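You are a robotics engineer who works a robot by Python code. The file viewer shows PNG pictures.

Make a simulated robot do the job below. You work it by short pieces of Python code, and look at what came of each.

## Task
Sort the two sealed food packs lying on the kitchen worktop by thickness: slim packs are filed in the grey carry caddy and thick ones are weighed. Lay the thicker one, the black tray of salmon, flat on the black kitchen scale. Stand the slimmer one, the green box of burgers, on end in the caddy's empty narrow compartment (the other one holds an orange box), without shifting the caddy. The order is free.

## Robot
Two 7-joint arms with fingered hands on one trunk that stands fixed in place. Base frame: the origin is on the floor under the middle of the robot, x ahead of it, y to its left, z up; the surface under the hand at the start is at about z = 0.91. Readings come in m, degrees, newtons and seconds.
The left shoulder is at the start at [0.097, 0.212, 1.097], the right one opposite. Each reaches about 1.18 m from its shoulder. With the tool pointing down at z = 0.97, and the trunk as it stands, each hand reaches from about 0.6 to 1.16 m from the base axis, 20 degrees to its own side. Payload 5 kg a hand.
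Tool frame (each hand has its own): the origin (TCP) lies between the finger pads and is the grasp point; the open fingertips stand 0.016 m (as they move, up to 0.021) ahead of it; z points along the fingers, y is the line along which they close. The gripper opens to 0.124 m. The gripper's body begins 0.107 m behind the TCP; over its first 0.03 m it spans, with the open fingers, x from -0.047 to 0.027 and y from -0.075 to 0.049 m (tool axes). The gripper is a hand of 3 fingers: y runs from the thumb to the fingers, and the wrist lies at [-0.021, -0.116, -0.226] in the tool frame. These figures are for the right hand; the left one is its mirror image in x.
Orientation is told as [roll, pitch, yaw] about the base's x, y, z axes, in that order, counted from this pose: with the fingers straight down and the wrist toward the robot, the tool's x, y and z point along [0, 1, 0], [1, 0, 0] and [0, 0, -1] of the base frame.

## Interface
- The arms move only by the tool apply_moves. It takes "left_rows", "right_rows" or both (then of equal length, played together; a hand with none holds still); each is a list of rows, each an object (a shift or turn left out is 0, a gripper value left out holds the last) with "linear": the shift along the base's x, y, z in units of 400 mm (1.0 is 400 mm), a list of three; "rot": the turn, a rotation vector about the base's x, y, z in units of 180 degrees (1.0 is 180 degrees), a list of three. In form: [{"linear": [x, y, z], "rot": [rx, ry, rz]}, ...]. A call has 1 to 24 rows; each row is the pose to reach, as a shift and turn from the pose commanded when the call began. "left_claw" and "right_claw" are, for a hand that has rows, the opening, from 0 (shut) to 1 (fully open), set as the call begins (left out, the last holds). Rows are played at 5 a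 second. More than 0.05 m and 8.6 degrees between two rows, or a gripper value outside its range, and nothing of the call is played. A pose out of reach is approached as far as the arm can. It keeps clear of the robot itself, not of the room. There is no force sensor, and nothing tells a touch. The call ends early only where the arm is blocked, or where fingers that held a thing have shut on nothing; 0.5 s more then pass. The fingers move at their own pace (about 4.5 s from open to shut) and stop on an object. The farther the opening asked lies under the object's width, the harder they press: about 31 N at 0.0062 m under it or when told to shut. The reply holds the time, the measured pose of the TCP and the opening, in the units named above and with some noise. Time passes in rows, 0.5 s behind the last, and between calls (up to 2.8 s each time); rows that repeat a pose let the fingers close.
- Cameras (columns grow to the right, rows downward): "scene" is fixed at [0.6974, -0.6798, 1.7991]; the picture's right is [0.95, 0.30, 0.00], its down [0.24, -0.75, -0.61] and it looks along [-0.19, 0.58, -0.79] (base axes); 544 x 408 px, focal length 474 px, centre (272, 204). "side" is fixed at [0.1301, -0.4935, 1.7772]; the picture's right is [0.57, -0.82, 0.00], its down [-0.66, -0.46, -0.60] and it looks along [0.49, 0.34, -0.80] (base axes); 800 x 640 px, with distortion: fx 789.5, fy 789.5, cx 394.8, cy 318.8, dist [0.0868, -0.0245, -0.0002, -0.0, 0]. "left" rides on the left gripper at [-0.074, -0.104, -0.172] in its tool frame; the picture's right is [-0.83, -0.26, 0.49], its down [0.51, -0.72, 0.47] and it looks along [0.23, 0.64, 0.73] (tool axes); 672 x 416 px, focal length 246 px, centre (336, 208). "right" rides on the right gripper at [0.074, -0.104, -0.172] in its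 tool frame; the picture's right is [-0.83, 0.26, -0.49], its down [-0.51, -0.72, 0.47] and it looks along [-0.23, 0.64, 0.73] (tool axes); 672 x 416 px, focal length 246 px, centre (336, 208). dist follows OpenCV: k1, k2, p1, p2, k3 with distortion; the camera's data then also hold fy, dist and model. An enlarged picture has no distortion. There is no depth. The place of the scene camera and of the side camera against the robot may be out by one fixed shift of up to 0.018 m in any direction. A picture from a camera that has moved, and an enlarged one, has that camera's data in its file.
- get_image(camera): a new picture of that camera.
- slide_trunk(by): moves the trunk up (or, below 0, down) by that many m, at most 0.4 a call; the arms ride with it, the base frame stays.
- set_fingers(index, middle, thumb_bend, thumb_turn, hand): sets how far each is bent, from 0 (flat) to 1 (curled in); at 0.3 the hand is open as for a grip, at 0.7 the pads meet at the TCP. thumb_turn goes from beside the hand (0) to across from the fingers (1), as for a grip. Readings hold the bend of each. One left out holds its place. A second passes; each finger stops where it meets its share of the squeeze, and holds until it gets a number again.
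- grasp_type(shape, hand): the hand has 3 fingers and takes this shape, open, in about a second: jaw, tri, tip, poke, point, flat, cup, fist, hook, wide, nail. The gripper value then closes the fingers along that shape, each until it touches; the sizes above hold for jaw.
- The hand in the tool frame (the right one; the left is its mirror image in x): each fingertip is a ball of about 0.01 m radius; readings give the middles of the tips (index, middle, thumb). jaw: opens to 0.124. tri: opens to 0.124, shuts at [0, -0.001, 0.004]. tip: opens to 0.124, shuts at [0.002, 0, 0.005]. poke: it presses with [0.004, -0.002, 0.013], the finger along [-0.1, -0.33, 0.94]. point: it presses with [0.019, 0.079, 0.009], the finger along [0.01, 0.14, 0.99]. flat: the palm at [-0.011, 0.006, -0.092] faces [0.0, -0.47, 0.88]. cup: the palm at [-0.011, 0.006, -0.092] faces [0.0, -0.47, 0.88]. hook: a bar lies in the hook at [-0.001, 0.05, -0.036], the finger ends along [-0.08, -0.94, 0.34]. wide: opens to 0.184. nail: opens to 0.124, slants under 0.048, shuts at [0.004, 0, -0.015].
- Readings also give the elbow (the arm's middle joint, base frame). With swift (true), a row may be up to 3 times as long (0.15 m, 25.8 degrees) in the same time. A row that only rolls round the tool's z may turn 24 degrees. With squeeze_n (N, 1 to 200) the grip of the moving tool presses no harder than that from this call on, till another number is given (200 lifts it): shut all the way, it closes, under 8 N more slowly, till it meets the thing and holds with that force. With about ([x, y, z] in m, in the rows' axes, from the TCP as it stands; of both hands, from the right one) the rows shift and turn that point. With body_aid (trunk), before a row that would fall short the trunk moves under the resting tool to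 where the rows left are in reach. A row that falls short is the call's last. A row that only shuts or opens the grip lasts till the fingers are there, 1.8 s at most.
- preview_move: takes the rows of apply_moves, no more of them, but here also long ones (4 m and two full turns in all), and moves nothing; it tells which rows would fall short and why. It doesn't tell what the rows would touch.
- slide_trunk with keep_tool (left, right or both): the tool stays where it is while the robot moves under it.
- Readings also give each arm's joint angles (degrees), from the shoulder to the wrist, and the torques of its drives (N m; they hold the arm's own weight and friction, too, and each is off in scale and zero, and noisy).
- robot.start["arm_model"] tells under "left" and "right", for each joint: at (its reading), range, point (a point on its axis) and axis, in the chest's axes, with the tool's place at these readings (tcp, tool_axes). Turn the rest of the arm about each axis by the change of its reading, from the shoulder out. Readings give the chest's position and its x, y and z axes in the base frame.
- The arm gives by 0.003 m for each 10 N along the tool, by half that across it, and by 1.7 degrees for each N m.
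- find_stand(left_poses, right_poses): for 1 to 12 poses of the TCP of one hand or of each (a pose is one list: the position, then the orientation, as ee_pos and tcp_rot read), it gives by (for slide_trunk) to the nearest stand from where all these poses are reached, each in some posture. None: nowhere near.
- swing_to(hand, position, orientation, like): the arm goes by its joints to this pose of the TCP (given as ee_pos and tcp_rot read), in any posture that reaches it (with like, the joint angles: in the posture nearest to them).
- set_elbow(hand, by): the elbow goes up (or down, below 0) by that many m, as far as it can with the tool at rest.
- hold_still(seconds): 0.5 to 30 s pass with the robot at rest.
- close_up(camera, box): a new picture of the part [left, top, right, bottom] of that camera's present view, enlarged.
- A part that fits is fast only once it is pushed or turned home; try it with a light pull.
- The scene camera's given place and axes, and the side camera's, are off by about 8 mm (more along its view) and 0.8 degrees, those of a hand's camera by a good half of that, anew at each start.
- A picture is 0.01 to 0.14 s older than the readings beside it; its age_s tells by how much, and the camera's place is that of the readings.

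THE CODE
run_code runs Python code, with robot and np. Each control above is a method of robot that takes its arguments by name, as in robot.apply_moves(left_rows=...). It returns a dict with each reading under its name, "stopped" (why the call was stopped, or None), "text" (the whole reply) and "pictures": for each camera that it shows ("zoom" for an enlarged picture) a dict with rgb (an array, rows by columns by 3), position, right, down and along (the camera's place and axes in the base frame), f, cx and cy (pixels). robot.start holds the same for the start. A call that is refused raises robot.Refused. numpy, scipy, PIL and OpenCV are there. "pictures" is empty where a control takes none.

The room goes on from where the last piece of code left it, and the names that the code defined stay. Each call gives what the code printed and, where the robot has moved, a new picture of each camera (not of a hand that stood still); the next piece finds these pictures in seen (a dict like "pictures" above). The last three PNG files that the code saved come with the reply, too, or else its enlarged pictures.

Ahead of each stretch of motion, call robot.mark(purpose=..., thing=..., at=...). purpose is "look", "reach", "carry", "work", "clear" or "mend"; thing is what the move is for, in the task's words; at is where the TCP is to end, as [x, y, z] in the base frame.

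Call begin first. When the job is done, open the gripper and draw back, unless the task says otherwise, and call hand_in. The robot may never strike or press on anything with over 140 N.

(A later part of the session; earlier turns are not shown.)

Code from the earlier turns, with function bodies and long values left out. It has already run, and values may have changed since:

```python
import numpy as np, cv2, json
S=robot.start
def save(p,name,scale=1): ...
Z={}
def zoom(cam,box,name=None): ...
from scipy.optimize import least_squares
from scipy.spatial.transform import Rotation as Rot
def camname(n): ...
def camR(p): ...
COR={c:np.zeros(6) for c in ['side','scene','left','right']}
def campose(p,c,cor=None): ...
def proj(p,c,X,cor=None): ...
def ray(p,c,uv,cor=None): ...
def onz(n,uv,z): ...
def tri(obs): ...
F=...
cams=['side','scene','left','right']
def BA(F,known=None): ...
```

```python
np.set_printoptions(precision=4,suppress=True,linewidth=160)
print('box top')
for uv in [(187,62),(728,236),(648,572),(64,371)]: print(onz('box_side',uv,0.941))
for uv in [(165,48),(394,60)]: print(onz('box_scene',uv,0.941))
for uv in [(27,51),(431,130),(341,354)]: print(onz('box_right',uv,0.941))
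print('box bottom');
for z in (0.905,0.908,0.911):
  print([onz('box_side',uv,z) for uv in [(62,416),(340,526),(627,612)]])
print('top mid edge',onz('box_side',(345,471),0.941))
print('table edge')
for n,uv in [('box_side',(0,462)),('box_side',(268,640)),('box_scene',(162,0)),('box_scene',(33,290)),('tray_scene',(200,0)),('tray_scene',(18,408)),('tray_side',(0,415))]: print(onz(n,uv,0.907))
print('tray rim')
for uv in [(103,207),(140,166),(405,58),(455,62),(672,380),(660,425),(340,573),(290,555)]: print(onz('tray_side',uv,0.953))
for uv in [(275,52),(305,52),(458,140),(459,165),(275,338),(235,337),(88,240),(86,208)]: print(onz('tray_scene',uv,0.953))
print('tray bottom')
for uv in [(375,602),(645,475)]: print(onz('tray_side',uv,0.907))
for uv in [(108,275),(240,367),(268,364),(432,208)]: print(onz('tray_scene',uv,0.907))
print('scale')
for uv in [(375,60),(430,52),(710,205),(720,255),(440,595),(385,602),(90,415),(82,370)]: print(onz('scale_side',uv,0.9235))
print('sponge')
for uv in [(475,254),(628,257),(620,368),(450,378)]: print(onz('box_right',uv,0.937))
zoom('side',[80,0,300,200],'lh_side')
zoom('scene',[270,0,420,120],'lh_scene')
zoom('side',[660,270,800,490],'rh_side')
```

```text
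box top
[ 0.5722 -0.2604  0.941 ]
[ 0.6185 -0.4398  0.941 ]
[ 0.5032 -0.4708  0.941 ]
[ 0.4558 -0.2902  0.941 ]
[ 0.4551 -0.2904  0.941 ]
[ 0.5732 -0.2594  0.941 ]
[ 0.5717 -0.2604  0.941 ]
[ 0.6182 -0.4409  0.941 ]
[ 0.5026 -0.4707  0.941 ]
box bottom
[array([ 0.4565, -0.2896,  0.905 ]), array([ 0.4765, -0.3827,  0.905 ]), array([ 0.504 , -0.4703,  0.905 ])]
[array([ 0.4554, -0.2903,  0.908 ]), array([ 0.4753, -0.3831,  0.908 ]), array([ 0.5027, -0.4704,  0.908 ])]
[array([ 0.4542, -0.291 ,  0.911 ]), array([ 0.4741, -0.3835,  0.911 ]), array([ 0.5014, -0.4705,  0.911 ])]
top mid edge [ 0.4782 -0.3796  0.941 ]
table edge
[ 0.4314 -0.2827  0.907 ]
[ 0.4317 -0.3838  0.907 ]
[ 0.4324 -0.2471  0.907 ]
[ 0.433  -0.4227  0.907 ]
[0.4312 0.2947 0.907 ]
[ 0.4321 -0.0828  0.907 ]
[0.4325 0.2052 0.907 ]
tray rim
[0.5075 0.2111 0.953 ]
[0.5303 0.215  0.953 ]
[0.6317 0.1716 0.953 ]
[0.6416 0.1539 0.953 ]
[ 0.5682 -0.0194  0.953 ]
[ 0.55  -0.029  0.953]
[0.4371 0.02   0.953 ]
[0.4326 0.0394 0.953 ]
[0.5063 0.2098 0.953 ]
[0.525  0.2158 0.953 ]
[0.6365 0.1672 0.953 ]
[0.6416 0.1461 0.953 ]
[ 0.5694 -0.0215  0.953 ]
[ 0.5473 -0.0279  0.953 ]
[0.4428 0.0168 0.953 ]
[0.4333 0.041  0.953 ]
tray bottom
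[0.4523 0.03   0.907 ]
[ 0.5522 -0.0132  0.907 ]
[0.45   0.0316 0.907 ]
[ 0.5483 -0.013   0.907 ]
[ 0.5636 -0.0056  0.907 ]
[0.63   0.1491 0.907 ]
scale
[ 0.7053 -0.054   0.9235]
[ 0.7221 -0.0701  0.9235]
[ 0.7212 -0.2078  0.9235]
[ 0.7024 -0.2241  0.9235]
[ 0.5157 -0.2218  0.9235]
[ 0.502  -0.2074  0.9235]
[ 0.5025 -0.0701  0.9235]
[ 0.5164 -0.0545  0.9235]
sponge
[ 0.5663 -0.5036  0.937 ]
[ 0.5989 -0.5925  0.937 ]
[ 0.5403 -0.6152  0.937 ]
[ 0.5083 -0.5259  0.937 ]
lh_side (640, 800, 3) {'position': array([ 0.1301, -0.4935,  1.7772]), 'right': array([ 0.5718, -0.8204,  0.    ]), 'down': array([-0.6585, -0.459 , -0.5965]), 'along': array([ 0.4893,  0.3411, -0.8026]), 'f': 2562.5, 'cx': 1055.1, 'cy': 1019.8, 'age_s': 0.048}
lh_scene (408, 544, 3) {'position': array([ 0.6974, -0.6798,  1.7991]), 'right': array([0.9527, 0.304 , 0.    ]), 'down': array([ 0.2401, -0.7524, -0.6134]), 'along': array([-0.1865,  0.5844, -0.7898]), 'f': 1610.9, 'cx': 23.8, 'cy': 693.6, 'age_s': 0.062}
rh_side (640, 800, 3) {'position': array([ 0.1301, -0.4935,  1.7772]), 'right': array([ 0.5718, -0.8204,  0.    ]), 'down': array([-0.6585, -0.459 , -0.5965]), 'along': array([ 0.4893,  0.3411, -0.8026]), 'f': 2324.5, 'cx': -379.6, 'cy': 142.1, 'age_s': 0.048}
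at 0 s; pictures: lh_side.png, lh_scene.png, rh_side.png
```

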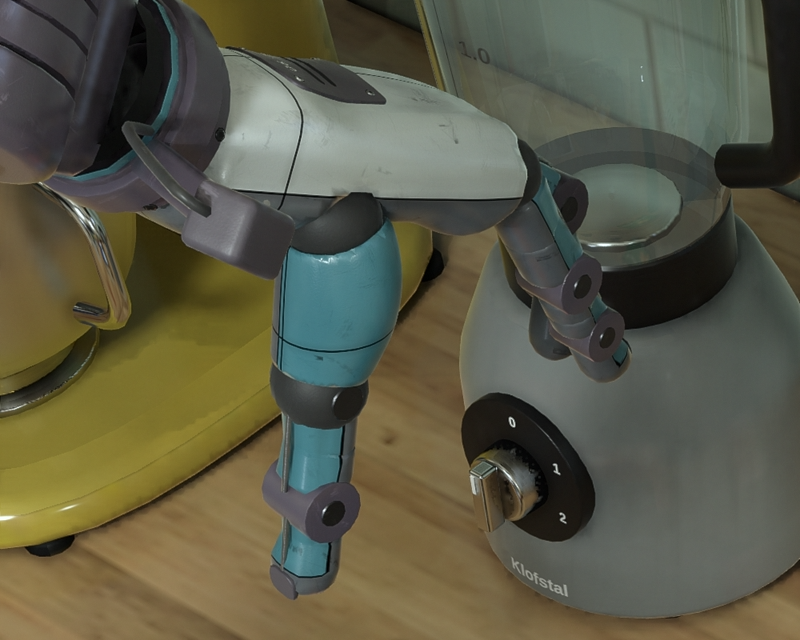

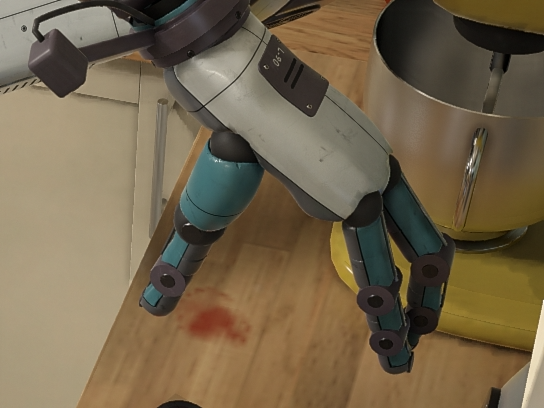

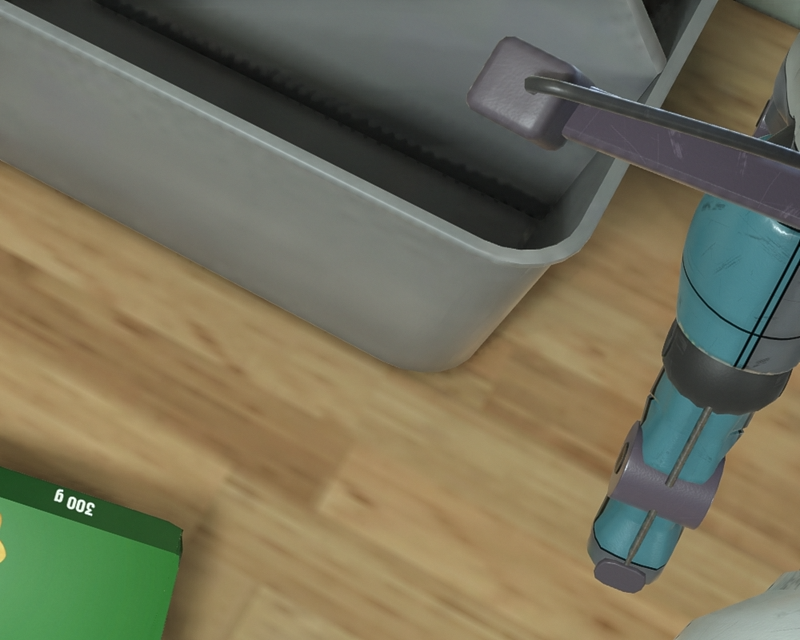

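```python
R0=np.array([[0,1,0],[1,0,0],[0,0,-1]],float).T
def toolR(rpy): return Rot.from_euler('xyz',rpy,degrees=True).as_matrix()@R0
def rpy_of(R): return Rot.from_matrix(R@R0.T).as_euler('xyz',degrees=True)
def tips(r,h): return np.array(r[h+'_ee_pos'])+np.array(r[h+'_fingertips'])@toolR(r[h+'_tcp_rot']).T
tl=tips(S,'left');tr=tips(S,'right')
print(proj(Z['lh_side'],'side',tl),proj(Z['lh_scene'],'scene',tl),proj(Z['rh_side'],'side',tr),proj(Z['tray_left'],'left',tl),proj(Z['right'],'right',tr))
# caddy
print('divider/rim left',tri({'cad_side':(153,135),'cad_scene':(326,62),'cad_right':(197,65)}))
print('divider/rim right',tri({'cad_side':(697,388),'cad_right':(537,290)}))
print('divider/floor left',tri({'cad_side':(148,270),'cad_scene':(281,145),'cad_right':(221,178)}))
for z in (1.01,1.02,1.03):
  print(z)
  print(' side',[onz('cad_side',uv,z)[:2] for uv in [(57,240),(75,275),(300,391),(580,531),(640,520),(765,275),(250,36)]])
  print(' scene',[onz('cad_scene',uv,z)[:2] for uv in [(76,405),(152,55),(190,22),(470,92),(515,150)]])
  print(' right',[onz('cad_right',uv,z)[:2] for uv in [(70,118),(85,143),(470,364),(505,355),(570,232)]])
print('handle top',tri({'cad_side':(295,68),'cad_right':(288,18)}),tri({'cad_side':(622,205),'cad_right':(505,165)}))
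print('orange',[onz('cad_scene',uv,1.059) for uv in [(400,211),(470,231),(390,360)]], onz('cad_side',(566,158),1.059))
save(Z['right'],'r0.png',2);save(Z['left'],'l0.png',2)
zoom('scene',[380,0,544,180],'cab_scene')
```

```text
[[604.0327 356.2136]
 [555.6326 333.4257]
 [305.7094 563.1384]] [[392.8022 355.1602]
 [401.6186 330.7744]
 [158.0638 294.3958]] [[765.124  199.6184]
 [843.5358 236.0622]
 [633.45   549.3904]] [[   3.9689 -208.231 ]
 [ -48.04   -173.6643]
 [ 116.2614  224.2472]] [[345.5137 197.5982]
 [364.0661 209.1721]
 [307.958  349.0232]]
divider/rim left [ 0.8686 -0.1655  1.0274]
divider/rim right [ 0.8885 -0.5129  1.0066]
divider/floor left [ 0.8672 -0.1775  0.9126]
1.01
 side [array([ 0.774 , -0.1555]), array([ 0.7561, -0.1794]), array([ 0.7546, -0.3292]), array([ 0.7555, -0.4949]), array([ 0.7808, -0.5185]), array([ 0.9937, -0.5149]), array([ 1.0067, -0.1611])]
 scene [array([ 0.7451, -0.4575]), array([ 0.7451, -0.1898]), array([ 0.768 , -0.1512]), array([ 0.9767, -0.148 ]), array([ 1.0085, -0.1872])]
 right [array([ 0.7639, -0.1547]), array([ 0.7513, -0.1762]), array([ 0.7538, -0.4937]), array([ 0.7832, -0.5171]), array([ 1.0071, -0.5145])]
1.02
 side [array([ 0.7656, -0.16  ]), array([ 0.7479, -0.1835]), array([ 0.7464, -0.3314]), array([ 0.7473, -0.4949]), array([ 0.7722, -0.5182]), array([ 0.9824, -0.5146]), array([ 0.9951, -0.1656])]
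 scene [array([ 0.7445, -0.4604]), array([ 0.7445, -0.1962]), array([ 0.7671, -0.1581]), array([ 0.973 , -0.1548]), array([ 1.0044, -0.1935])]
 right [array([ 0.7567, -0.1644]), array([ 0.7444, -0.1853]), array([ 0.7468, -0.4935]), array([ 0.7754, -0.5163]), array([ 0.9928, -0.5138])]
1.03
 side [array([ 0.7571, -0.1645]), array([ 0.7397, -0.1877]), array([ 0.7382, -0.3336]), array([ 0.7392, -0.4949]), array([ 0.7637, -0.5179]), array([ 0.971 , -0.5144]), array([ 0.9836, -0.17  ])]
 scene [array([ 0.7438, -0.4632]), array([ 0.7438, -0.2025]), array([ 0.7661, -0.1649]), array([ 0.9693, -0.1617]), array([ 1.0003, -0.1999])]
 right [array([ 0.7494, -0.174 ]), array([ 0.7375, -0.1943]), array([ 0.7398, -0.4934]), array([ 0.7675, -0.5156]), array([ 0.9785, -0.5131])]
handle top [ 0.8723 -0.2424  1.1175] [ 0.8635 -0.4337  1.1286]
orange [array([ 0.9172, -0.2873,  1.059 ]), array([ 0.9609, -0.2873,  1.059 ]), array([ 0.9168, -0.387 ,  1.059 ])] [ 0.9619 -0.3868  1.059 ]
cab_scene (408, 544, 3) {'position': array([ 0.6974, -0.6798,  1.7991]), 'right': array([0.9527, 0.304 , 0.    ]), 'down': array([ 0.2401, -0.7524, -0.6134]), 'along': array([-0.1865,  0.5844, -0.7898]), 'f': 1074.0, 'cx': -72.5, 'cy': 462.4, 'age_s': 0.062}
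at 0 s; pictures: r0.png, l0.png, cab_scene.png
```

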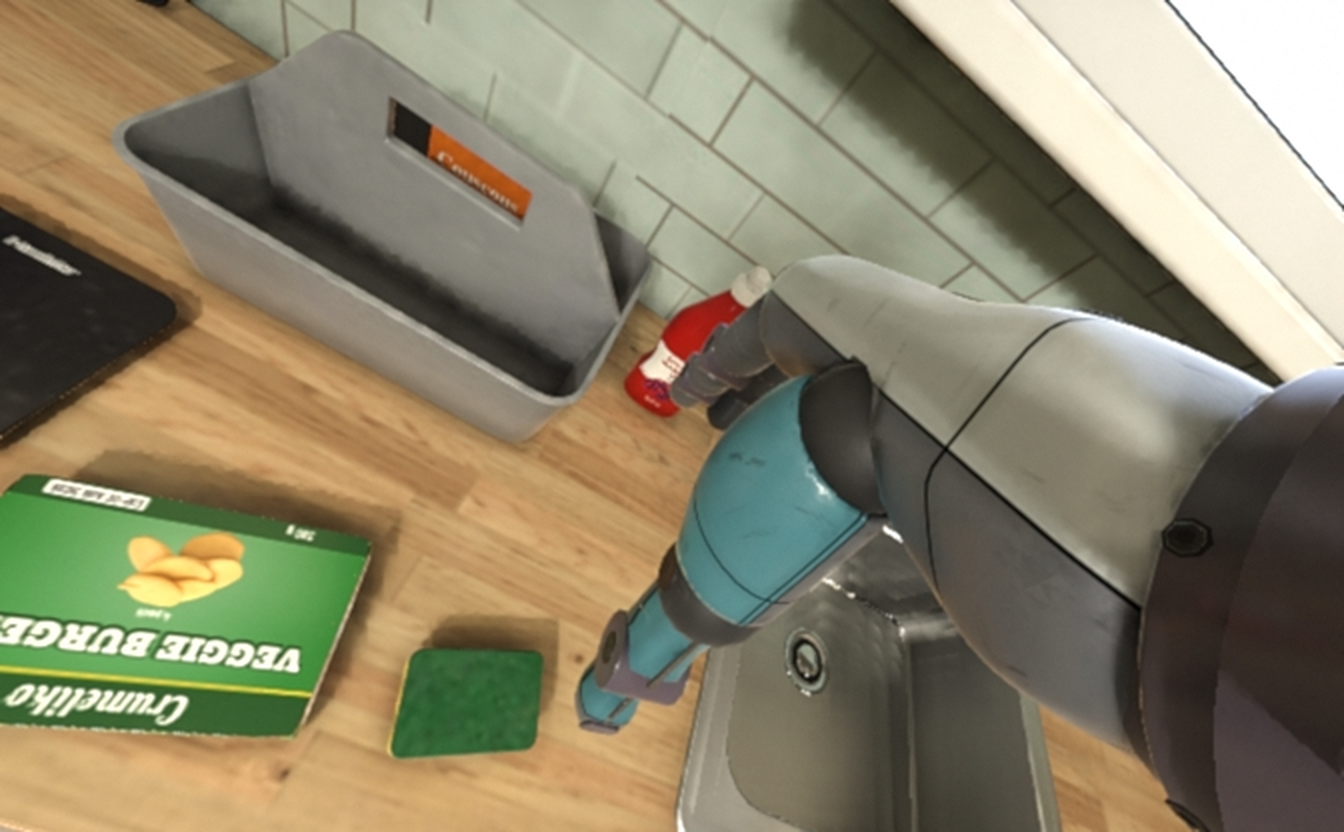

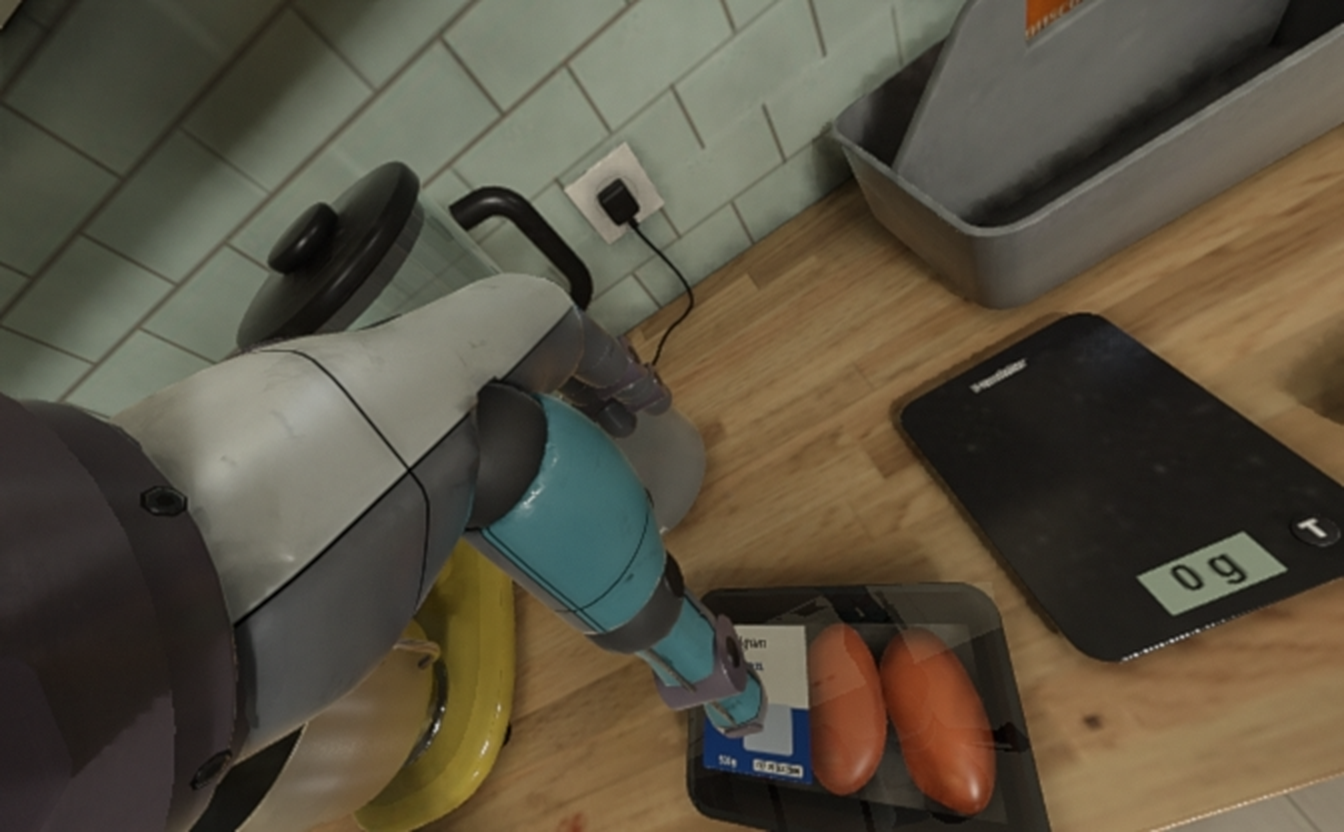

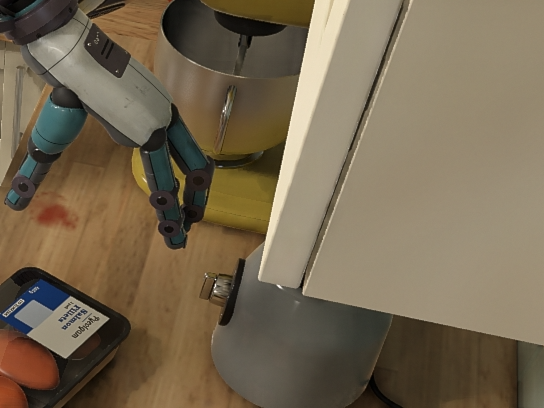

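```python
RL=toolR(S['left_tcp_rot']);pL=np.array(S['left_ee_pos'])
for k,o in {'thIP':{'lh_side':(335,512),'lh_scene':(168,281)},'thMCP':{'lh_side':(344,406),'lh_scene':(193,236)},'thbase':{'lh_side':(338,225),'lh_scene':(233,148)},'DIP':{'lh_side':(606,338),'lh_scene':(386,343)},'PIP':{'lh_side':(581,286),'lh_scene':(376,301)},'MCP':{'lh_side':(520,175),'lh_scene':(364,207)}}.items():
    print(k,RL.T@(tri(o)-pL))
for z in (1.35,1.4,1.45,1.5): print('cab',onz('cab_scene',(258,280),z),onz('cab_scene',(301,289),z))
for z in (1.2,1.25,1.3,1.35): print('sill',onz('cad_scene',(450,315),z),onz('right',(445,0),z),onz('right',(640,190),z))
AM=S['arm_model']
def fk(h,q):
    m=AM[h];R=np.eye(3);t=np.zeros(3);pts=[]
    for i in range(7):
        p=np.array(m['point'][i]);pts.append(R@p+t)
        Ri=Rot.from_rotvec(np.array(m['axis'][i])/np.linalg.norm(m['axis'][i])*np.radians(q[i]-m['at'][i])).as_matrix()
        t=t+R@(p-Ri@p);R=R@Ri
    return R@np.array(m['tcp'])+t,R@np.array(m['tool_axes']).T,np.array(pts)
CH=(np.array(S['chest position']),np.array(S['chest axes']).T)
def fkw(h,q,ch=None):
    c,C=ch or CH
    p,R,pts=fk(h,q);return c+C@p,C@R,c+pts@C.T
print(fkw('left',S['left_joint angles']));print(fkw('right',S['right_joint angles']))
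yb=np.radians(14.6)
bw=np.array([np.cos(yb),np.sin(yb),0]);ba=np.array([-np.sin(yb),np.cos(yb),0]);bc=np.array([0.5373,-0.3654,0.924])
def Rz(d): return Rot.from_euler('z',d,degrees=True).as_matrix()
def Rx(d): return Rot.from_euler('x',d,degrees=True).as_matrix()
def Ry(d): return Rot.from_euler('y',d,degrees=True).as_matrix()
tray_pick=[0.537,0.094,0.93,0,0,-23.3];tray_place=[0.635,-0.138,0.947,0,0,0]
print(robot.find_stand(left_poses=[tray_pick,tray_place,[0.55,0.07,1.02,0,0,-20]])['text'])
for tilt in (30,45,60):
    pk=list(bc-0.045*ba)+[tilt,0,14.6]
    pl=[0.83,-0.34,1.05,tilt-90,0,90]
    pl2=[0.81,-0.34,1.19,tilt-90,0,90]
    print(tilt,robot.find_stand(right_poses=[[float(x) for x in pk],pl,pl2])['text'])
```

```text
thIP [-0.0121 -0.0637 -0.0198]
thMCP [-0.0147 -0.0509 -0.0565]
thbase [-0.013  -0.0342 -0.1151]
DIP [-0.0171  0.0659 -0.0108]
PIP [-0.0197  0.0558 -0.0405]
MCP [-0.0169  0.0391 -0.095 ]
cab [ 0.7293 -0.184   1.35  ] [ 0.7537 -0.184   1.35  ]
cab [ 0.7254 -0.2414  1.4   ] [ 0.7469 -0.2414  1.4   ]
cab [ 0.7214 -0.2988  1.45  ] [ 0.7401 -0.2988  1.45  ]
cab [ 0.7175 -0.3562  1.5   ] [ 0.7333 -0.3562  1.5   ]
sill [ 0.9004 -0.4121  1.2   ] [ 2.4162 -0.7259  1.2   ] [ 2.4911 -2.859   1.2   ]
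sill [ 0.8827 -0.435   1.25  ] [ 1.8107 -0.651   1.25  ] [ 1.8617 -2.106   1.25  ]
sill [ 0.865  -0.4578  1.3   ] [ 1.2051 -0.576   1.3   ] [ 1.2324 -1.3531  1.3   ]
sill [ 0.8474 -0.4807  1.35  ] [ 0.5995 -0.501   1.35  ] [ 0.603  -0.6002  1.35  ]
(array([0.5952, 0.0787, 1.1621]), array([[-0.0012,  1.    , -0.0016],
       [ 1.    ,  0.0012, -0.0002],
       [-0.0003, -0.0016, -1.    ]]), array([[0.0961, 0.1279, 1.0979],
       [0.0961, 0.2117, 1.0979],
       [0.2083, 0.3002, 1.1115],
       [0.4857, 0.4833, 1.1657],
       [0.5055, 0.3641, 1.2474],
       [0.4798, 0.0999, 1.3877],
       [0.5128, 0.0999, 1.3438]]))
(array([ 0.6141, -0.5615,  1.1869]), array([[-0.0001,  1.    ,  0.0018],
       [ 1.    ,  0.0001, -0.0005],
       [-0.0004,  0.0018, -1.    ]]), array([[ 0.0962, -0.128 ,  1.0979],
       [ 0.0962, -0.2117,  1.0979],
       [ 0.0927, -0.3524,  1.1261],
       [ 0.1158, -0.678 ,  1.2093],
       [ 0.2422, -0.6704,  1.2816],
       [ 0.498 , -0.5828,  1.4123],
       [ 0.5311, -0.5828,  1.3683]]))
by: -0.1
30 by: 0.0
45 by: 0.0
60 by: 0.0
at 0 s; pictures: scene, side
```

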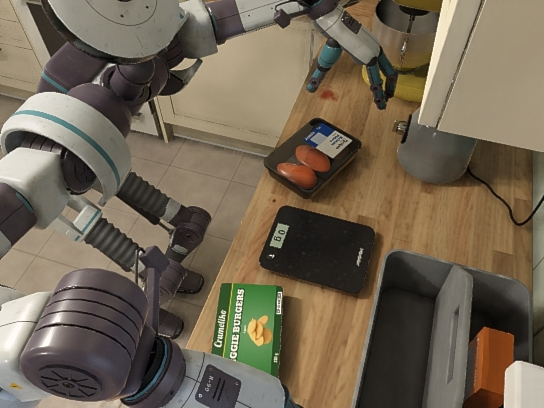

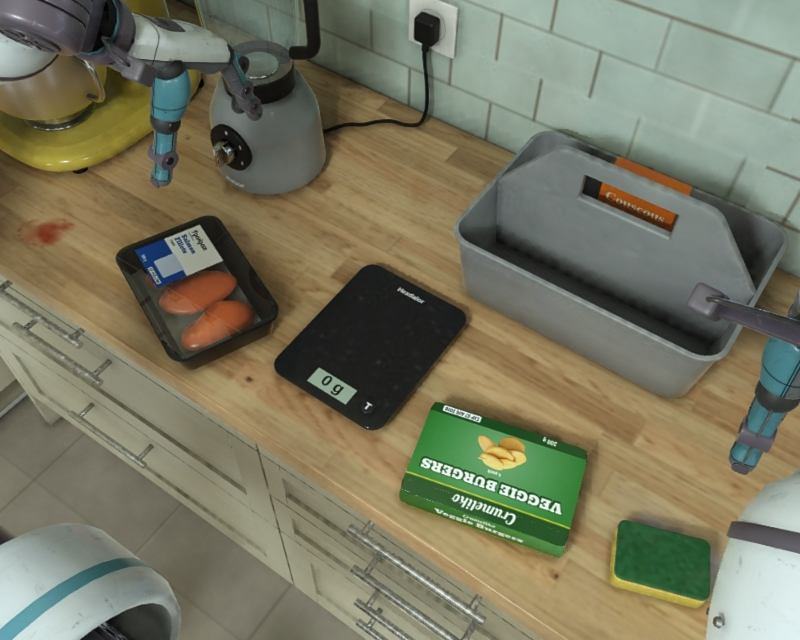

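```python
from scipy.spatial.transform import Slerp
CMD={'left':(np.array(S['left_ee_pos']),toolR([0,0,0])),'right':(np.array(S['right_ee_pos']),toolR([0,0,0]))}
def mkrows(h,poses):
    p0,Rr=CMD[h]
    return [{'linear':[float(v) for v in (np.array(p)-p0)/0.4],'rot':[float(v) for v in Rot.from_matrix(R@Rr.T).as_rotvec()/np.pi]} for p,R in poses]
def pv(h,poses):
    r=robot.preview_move(**{h+'_rows':mkrows(h,poses)});print(r['text']);return r
def PO(x): return (np.array(x[:3],float),toolR(x[3:]))
for pitch in (0,-8,-15,8):
    print('pitch',pitch)
    r=pv('left',[PO([0.54,0.094,1.0,0,pitch,-23.3]),PO([0.537,0.094,0.925,0,pitch,-23.3]),PO([0.545,0.08,0.99,0,pitch,-23.3]),PO([0.635,-0.138,0.99,0,pitch,0]),PO([0.635,-0.138,0.94,0,pitch,0])])
for tilt in (15,30,45):
    print('tilt',tilt)
    g=bc-0.04*ba
    r=pv('right',[PO(list(g+[0,0,0.08])+[tilt,0,14.6]),PO(list(g)+[tilt,0,14.6]),PO(list(g+[0,0,0.08])+[tilt,0,14.6]),PO([0.65,-0.38,1.17,tilt-70,0,60]),PO([0.81,-0.34,1.19,tilt-90,0,90]),PO([0.83,-0.34,1.05,tilt-90,0,90])])
print(r.keys())
```

```text
pitch 0
left hand would fall short: row 2 (row 2: joint 4 at its end (1 is at the shoulder); short by 0.01 m and 0.0 degrees; another posture of the arm reaches the last pose; with body_aid the robot looks for a place from which the rows are in reach)
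left fingertips at the last pose, as now bent (base frame): [[0.705, -0.147, 0.937], [0.706, -0.122, 0.936], [0.562, -0.138, 0.939]]
pitch -8
left hand would fall short: row 1, 2, 3 (row 1: joint 4 at its end (1 is at the shoulder); short by 0.022 m and 3.0 degrees; another posture of the arm reaches the last pose; with body_aid the robot looks for a place from which the rows are in reach)
left fingertips at the last pose, as now bent (base frame): [[0.705, -0.147, 0.947], [0.706, -0.122, 0.946], [0.563, -0.138, 0.929]]
pitch -15
left hand would fall short: row 1, 2, 3, 4 (row 1: joint 4 at its end (1 is at the shoulder); short by 0.05 m and 8.0 degrees; another posture of the arm reaches the last pose; with body_aid the robot looks for a place from which the rows are in reach)
left fingertips at the last pose, as now bent (base frame): [[0.703, -0.147, 0.955], [0.705, -0.122, 0.954], [0.565, -0.138, 0.92]]
pitch 8
every row is in reach
left fingertips at the last pose, as now bent (base frame): [[0.704, -0.147, 0.927], [0.704, -0.122, 0.926], [0.562, -0.138, 0.949]]
tilt 15
every row is in reach
right fingertips at the last pose, as now bent (base frame): [[0.831, -0.269, 1.04], [0.839, -0.268, 1.064], [0.832, -0.412, 1.049]]
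tilt 30
every row is in reach
right fingertips at the last pose, as now bent (base frame): [[0.829, -0.269, 1.04], [0.842, -0.268, 1.061], [0.832, -0.412, 1.049]]
tilt 45
every row is in reach
right fingertips at the last pose, as now bent (base frame): [[0.826, -0.269, 1.041], [0.845, -0.268, 1.058], [0.831, -0.412, 1.049]]
dict_keys(['stopped', 'text', 'every row is in reach', 'right fingertips at the last pose, as now bent (base frame)', 'pictures'])
at 0 s; pictures: scene, side
```

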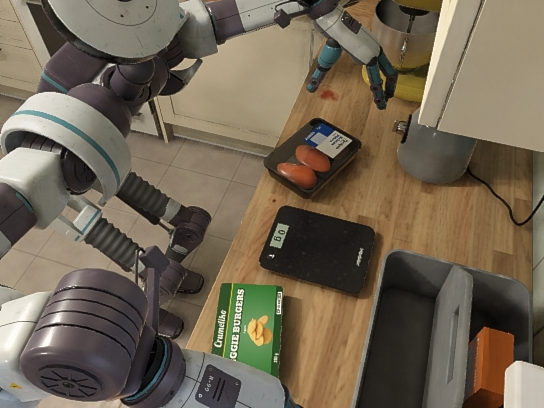

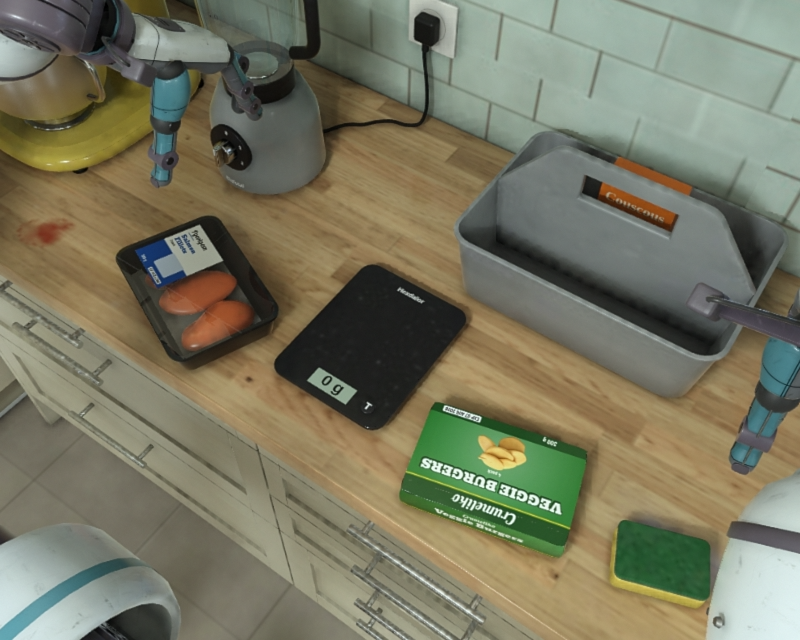

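```python
def ik(h,p,R,q0,dz=0,w=1e-3,elbow_z=None):
    ch=(CH[0]+[0,0,dz],CH[1]);rg=np.array(AM[h]['range'])
    def res(q):
        pp,RR,pts=fkw(h,q,ch)
        r=list((pp-p)*100)+list(Rot.from_matrix(RR@R.T).as_rotvec()*30)+list((q-q0)*w)
        if elbow_z is not None: r.append((pts[3][2]-elbow_z)*2)
        return r
    o=least_squares(res,np.clip(q0,rg[:,0]+.01,rg[:,1]-.01),bounds=(rg[:,0],rg[:,1]))
    pp,RR,pts=fkw(h,o.x,ch)
    return o.x,np.linalg.norm(pp-p),np.degrees(np.linalg.norm(Rot.from_matrix(RR@R.T).as_rotvec())),pts
for dz in (-0.15,-0.1,-0.06,0,0.15,0.2,0.25):
  for pitch in (0,-5):
    print('dz',dz,'pitch',pitch);q=np.array(S['left_joint angles'])
    for x in ([0.545,0.094,1.0,0,pitch,-23.3],[0.537,0.094,0.925,0,pitch,-23.3],[0.635,-0.138,0.98,0,pitch,0],[0.635,-0.138,0.94,0,pitch,0]):
        q,e,er,pts=ik('left',*PO(x),q,dz);print('  ',q.round(0),round(e,4),round(er,1),pts[3].round(3))
print('mixer foot',onz('side',(80,172),0.907),'base front',onz('scene',(362,75),0.93),onz('side',(20,158),0.93))
print('bowl handle low',tri({'lh_side':(90,315),'lh_scene':(468,238)}))
print('blender knob',tri({'lh_side':(486,495),'cab_scene':(208,287)}))
print('bowl rim',onz('lh_scene',(371,45),1.13))
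```

```text
dz -0.15 pitch 0
   [ 127.   44.  -46.  131.   86. -105.   58.] 0.0 0.0 [0.456 0.527 0.978]
   [ 119.   47.  -49.  138.   81. -101.   59.] 0.0 0.0 [0.44  0.546 0.935]
   [ 133.   13.  -65.  109.   66. -115.   84.] 0.0 0.0 [0.564 0.286 1.026]
   [ 130.   14.  -67.  111.   64. -113.   86.] 0.0 0.0 [0.566 0.292 1.001]
dz -0.15 pitch -5
   [ 126.   46.  -46.  134.   83. -102.   58.] 0.0 0.0 [0.446 0.539 0.974]
   [119.  49. -48. 140.  77. -98.  60.] 0.0 0.0 [0.428 0.558 0.931]
   [ 133.   13.  -65.  112.   62. -115.   85.] 0.0 0.0 [0.564 0.287 1.024]
   [ 130.   14.  -68.  114.   59. -113.   87.] 0.0 0.0 [0.566 0.293 1.   ]
dz -0.1 pitch 0
   [ 122.   47.  -49.  135.   82. -102.   58.] 0.0 0.0 [0.444 0.542 1.002]
   [115.  50. -52. 141.  75. -98.  60.] 0.0 0.0 [0.425 0.559 0.96 ]
   [ 129.   13.  -66.  112.   63. -114.   86.] 0.0 0.0 [0.567 0.291 1.039]
   [ 126.   14.  -69.  114.   60. -112.   87.] 0.0 0.0 [0.568 0.297 1.015]
dz -0.1 pitch -5
   [122.  49. -48. 138.  79. -99.  59.] 0.0 0.0 [0.432 0.554 0.999]
   [114.  52. -52. 144.  71. -94.  60.] 0.0 0.0 [0.412 0.571 0.957]
   [ 129.   13.  -67.  115.   58. -114.   86.] 0.0 0.0 [0.568 0.291 1.036]
   [ 126.   14.  -70.  117.   55. -113.   88.] 0.0 0.0 [0.568 0.297 1.012]
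dz -0.06 pitch 0
   [119.  49. -51. 138.  79. -99.  59.] 0.0 0.0 [0.433 0.553 1.023]
   [112.  52. -55. 143.  70. -94.  60.] 0.0 0.0 [0.412 0.568 0.982]
   [ 125.   14.  -68.  114.   59. -113.   87.] 0.0 0.0 [0.568 0.295 1.048]
   [ 123.   15.  -70.  116.   56. -111.   88.] 0.0 0.0 [0.567 0.301 1.025]
dz -0.06 pitch -5
   [119.  51. -51. 141.  75. -96.  59.] 0.0 0.0 [0.42  0.565 1.02 ]
   [127.  57. -72. 144.  69. -82.  64.] 0.0062 1.0 [0.382 0.597 1.054]
   [ 136.   17.  -80.  117.   63. -103.   94.] 0.0 0.0 [0.555 0.318 1.129]
   [ 133.   17.  -82.  118.   60. -102.   96.] 0.0 0.0 [0.558 0.32  1.107]
dz 0 pitch 0
   [115.  52. -56. 141.  72. -94.  59.] 0.0 0.0 [0.415 0.568 1.057]
   [113.  55. -66. 144.  63. -86.  62.] 0.002 0.3 [0.391 0.586 1.045]
   [ 124.   16.  -74.  116.   57. -108.   90.] 0.0 0.0 [0.566 0.309 1.091]
   [ 121.   16.  -77.  117.   53. -106.   91.] 0.0 0.0 [0.564 0.313 1.068]
dz 0 pitch -5
   [114.  54. -56. 144.  68. -91.  60.] 0.0 0.0 [0.401 0.58  1.055]
   [134.  59. -90. 144.  62. -72.  67.] 0.0142 2.2 [0.372 0.602 1.138]
   [139.  18. -90. 119.  62. -95. 100.] 0.0 0.0 [0.55  0.323 1.208]
   [137.  18. -93. 120.  58. -94. 102.] 0.0 0.0 [0.555 0.322 1.186]
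dz 0.15 pitch 0
   [104.  56. -70. 144.  52. -82.  61.] 0.0 0.0 [0.374 0.59  1.15 ]
   [ 97.  57. -76. 143.  40. -78.  62.] 0.0 0.0 [0.355 0.593 1.114]
   [ 105.   16.  -76.  118.   37. -107.   86.] 0.0 0.0 [0.539 0.312 1.094]
   [ 103.   17.  -79.  117.   34. -104.   87.] 0.0 0.0 [0.531 0.317 1.075]
dz 0.15 pitch -5
   [125.  59. -94. 144.  48. -70.  70.] 0.0108 1.5 [0.374 0.602 1.24 ]
   [ 125.   58. -108.  144.   33.  -65.   78.] 0.0062 0.7 [0.381 0.597 1.231]
   [126.  17. -97. 120.  46. -94. 104.] 0.0 0.0 [0.564 0.319 1.244]
   [ 123.   17. -100.  119.   42.  -93.  105.] 0.0 0.0 [0.563 0.317 1.221]
dz 0.2 pitch 0
   [100.  57. -75. 143.  44. -78.  62.] 0.0 0.0 [0.364 0.592 1.182]
   [ 93.  57. -80. 141.  33. -74.  63.] 0.0 0.0 [0.346 0.592 1.147]
   [ 101.   17.  -78.  117.   32. -104.   85.] 0.0 0.0 [0.524 0.316 1.108]
   [  99.   17.  -80.  116.   29. -102.   86.] 0.0 0.0 [0.515 0.32  1.09 ]
dz 0.2 pitch -5
   [111.  59. -90. 144.  38. -71.  69.] 0.0055 0.7 [0.365 0.603 1.23 ]
   [103.  59. -94. 143.  25. -68.  72.] 0.0 0.0 [0.353 0.602 1.19 ]
   [ 107.   18.  -86.  119.   32. -101.   93.] 0.0 0.0 [0.54  0.323 1.154]
   [105.  18. -89. 117.  28. -99.  94.] 0.0 0.0 [0.533 0.325 1.135]
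dz 0.25 pitch 0
   [ 97.  57. -80. 141.  37. -75.  63.] 0.0 0.0 [0.355 0.593 1.213]
   [ 90.  56. -84. 138.  27. -70.  64.] 0.0 0.0 [0.338 0.59  1.179]
   [  96.   17.  -79.  115.   27. -102.   85.] 0.0 0.0 [0.507 0.319 1.125]
   [ 94.  18. -82. 113.  24. -98.  85.] 0.0 0.0 [0.497 0.322 1.109]
dz 0.25 pitch -5
   [ 95.  58. -81. 143.  30. -72.  65.] 0.0 0.0 [0.341 0.601 1.211]
   [ 88.  58. -85. 139.  19. -67.  67.] 0.0 0.0 [0.324 0.598 1.177]
   [  94.   17.  -80.  117.   20. -102.   84.] 0.0 0.0 [0.499 0.318 1.11 ]
   [ 92.  18. -82. 115.  17. -99.  85.] 0.0 0.0 [0.488 0.322 1.094]
mixer foot [0.6204 0.4239 0.907 ] base front [0.5853 0.4498 0.93  ] [0.5764 0.4931 0.93  ]
bowl handle low [0.6924 0.435  0.9888]
blender knob [0.7095 0.203  0.9905]
bowl rim [0.5902 0.4323 1.13  ]
at 0 s; pictures: none, as the robot has not moved
```

```python
robot.mark(purpose='reach',thing='black tray of salmon',at=[0.537,0.094,0.93])
r=robot.grasp_type(shape='wide',hand='left');print(r['text'])
zoom('side',[80,0,300,200],'lh_side')
zoom('scene',[280,0,420,115],'lh_scene')
zoom('left',[200,120,480,416],'lh_left')
```

```text
time_s: 0.9
left_ee_pos: [0.5971, 0.079, 1.1608]
left_tcp_rot: [0.0, 0.1, 0.1]
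left_opening: 0.1809
left_shape: wide
left_bend: [0.16, 0.18, 0.0, 1.0]
left_fingertips: [[-0.0092, 0.0989, -0.0166], [0.0158, 0.098, -0.015], [-0.0014, -0.1031, -0.0173]]
left_joint angles: [132.5, 38.1, -54.9, 124.4, 78.1, -115.2, 76.5]
left_joint torques: [32.57, 0.06, 16.2, -7.68, -0.92, 0.26, 0.06]
left_elbow: [0.4864, 0.4843, 1.1657]
right_ee_pos: [0.6147, -0.5614, 1.185]
right_tcp_rot: [0.0, 0.0, 0.0]
right_opening: 0.1239
right_shape: jaw
right_bend: [0.3, 0.3, 0.3, 0.97]
right_fingertips: [[0.0083, 0.0708, 0.0047], [-0.0161, 0.0718, 0.0054], [-0.0006, -0.071, 0.0024]]
right_joint angles: [42.7, 101.4, 22.7, 102.8, 98.1, -80.4, 17.2]
right_joint torques: [13.33, 35.23, 14.74, -5.4, 0.02, 1.2, 0.19]
right_elbow: [0.1151, -0.6786, 1.2069]
trunk travel left (down, up): [-0.286, 0.277]
chest position: [0.0799, 0.0, 1.1096]
chest axes: [[0.8128, 0.0, -0.5825], [0.0, 1.0, 0.0], [0.5825, 0.0, 0.8128]]
lh_side (640, 800, 3) {'position': array([ 0.1301, -0.4935,  1.7772]), 'right': array([ 0.5718, -0.8204,  0.    ]), 'down': array([-0.6585, -0.459 , -0.5965]), 'along': array([ 0.4893,  0.3411, -0.8026]), 'f': 2562.5, 'cx': 1055.1, 'cy': 1019.8, 'age_s': 0.08}
lh_scene (408, 544, 3) {'position': array([ 0.6974, -0.6798,  1.7991]), 'right': array([0.9527, 0.304 , 0.    ]), 'down': array([ 0.2401, -0.7524, -0.6134]), 'along': array([-0.1865,  0.5844, -0.7898]), 'f': 1681.0, 'cx': -4.7, 'cy': 723.8, 'age_s': 0.094}
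lh_left (416, 672, 3) {'position': array([0.493 , 0.0067, 1.3332]), 'right': array([-0.2615, -0.8299, -0.4929]), 'down': array([-0.7213,  0.5073, -0.4715]), 'along': array([ 0.6414,  0.2322, -0.7312]), 'f': 345.8, 'cx': 330.4, 'cy': 123.7, 'age_s': 0.032}
at 1 s; pictures: scene, left, side, lh_side.png, lh_scene.png, lh_left.png
```

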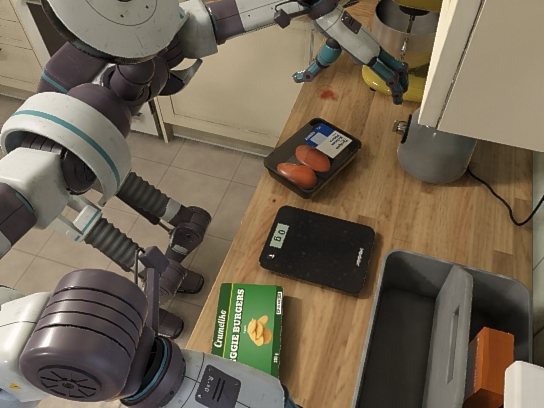

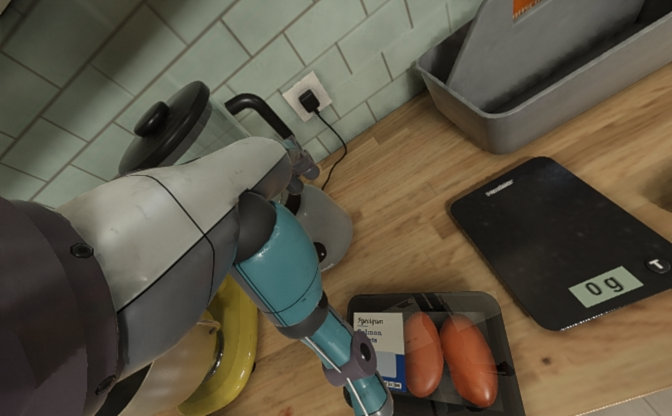

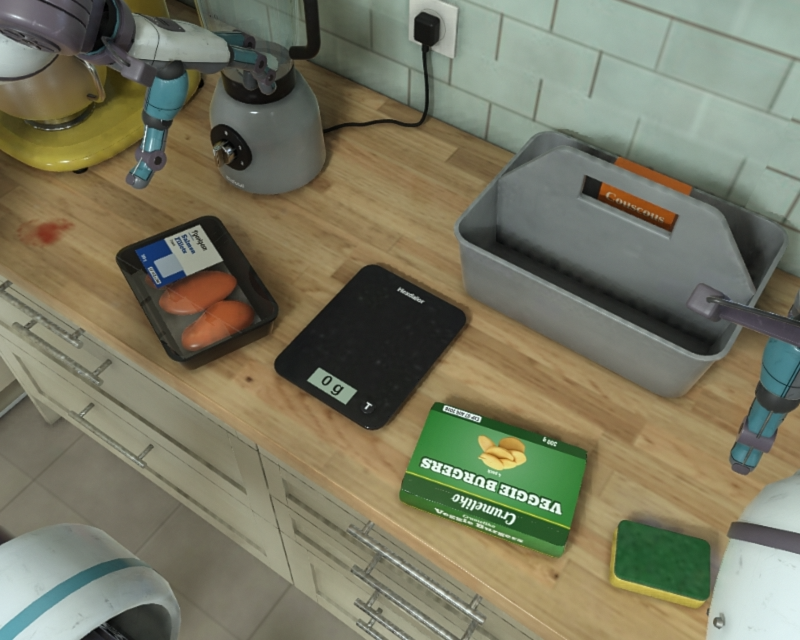

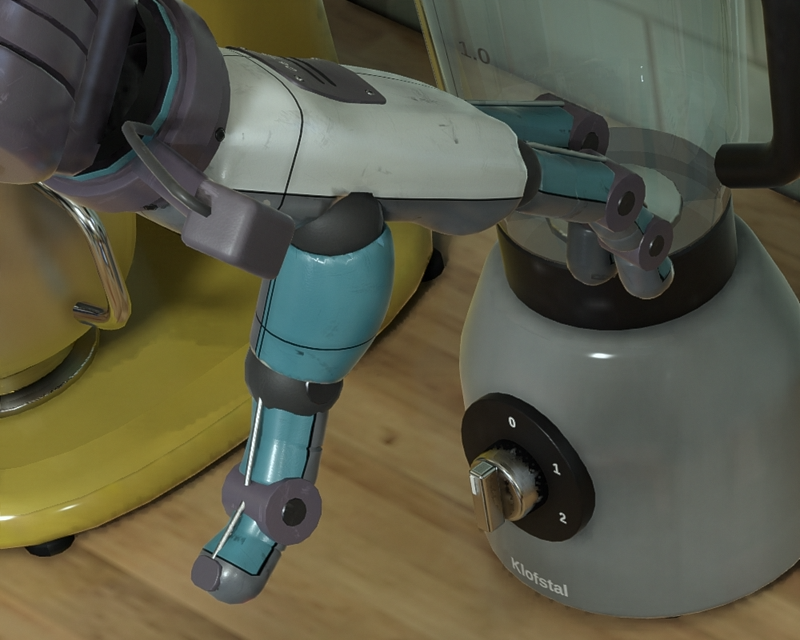

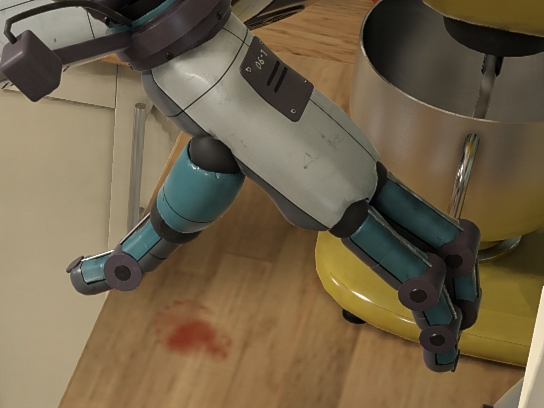

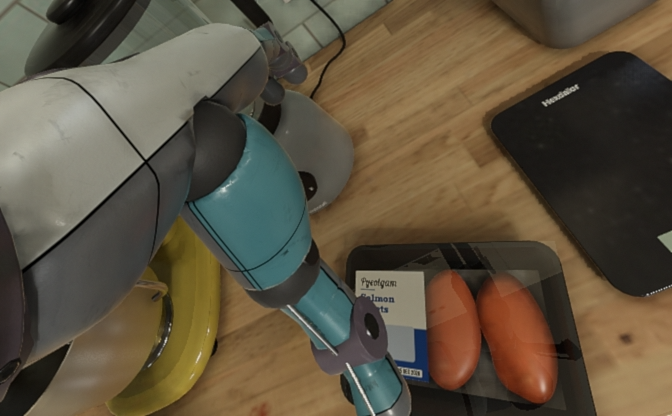

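```python
for k,o in {'thIP':{'lh_side':(294,512),'lh_scene':(123,274)},'thMCP':{'lh_side':(324,393),'lh_scene':(174,234)},'thbase':{'lh_side':(338,225),'lh_scene':(212,155)},'thtip':{'lh_side':(234,575),'lh_scene':(88,278)},'DIP':{'lh_side':(656,246),'lh_scene':(438,340)},'PIP':{'lh_side':(626,204),'lh_scene':(419,296)},'mPIP':{'lh_side':(592,141),'lh_scene':(455,261)},'MCP':{'lh_side':(520,175),'lh_scene':(350,218)}}.items():
    print(k,RL.T@(tri(o)-pL))
zoom('scene',[262,150,322,205],'tray2_scene')
zoom('scene',[300,135,370,200],'tray3_scene')
zoom('side',[165,290,290,375],'tray2_side')
```

```text
thIP [-0.0102 -0.0778 -0.0285]
thMCP [-0.0074 -0.0518 -0.059 ]
thbase [-0.0139 -0.0348 -0.1155]
thtip [-0.     -0.1004 -0.0127]
DIP [-0.0177  0.097  -0.0318]
PIP [-0.0208  0.082  -0.0594]
mPIP [ 0.0048  0.0954 -0.0664]
MCP [-0.0169  0.0393 -0.0944]
tray2_scene (408, 544, 3) {'position': array([ 0.6974, -0.6798,  1.7991]), 'right': array([0.9527, 0.304 , 0.    ]), 'down': array([ 0.2401, -0.7524, -0.6134]), 'along': array([-0.1865,  0.5844, -0.7898]), 'f': 3514.8, 'cx': 123.6, 'cy': 400.6, 'age_s': 0.094}
tray3_scene (408, 544, 3) {'position': array([ 0.6974, -0.6798,  1.7991]), 'right': array([0.9527, 0.304 , 0.    ]), 'down': array([ 0.2401, -0.7524, -0.6134]), 'along': array([-0.1865,  0.5844, -0.7898]), 'f': 2974.0, 'cx': -123.4, 'cy': 433.1, 'age_s': 0.094}
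tray2_side (640, 800, 3) {'position': array([ 0.1301, -0.4935,  1.7772]), 'right': array([ 0.5718, -0.8204,  0.    ]), 'down': array([-0.6585, -0.459 , -0.5965]), 'along': array([ 0.4893,  0.3411, -0.8026]), 'f': 5112.1, 'cx': 1477.5, 'cy': 231.4, 'age_s': 0.08}
at 1 s; pictures: tray2_scene.png, tray3_scene.png, tray2_side.png
```

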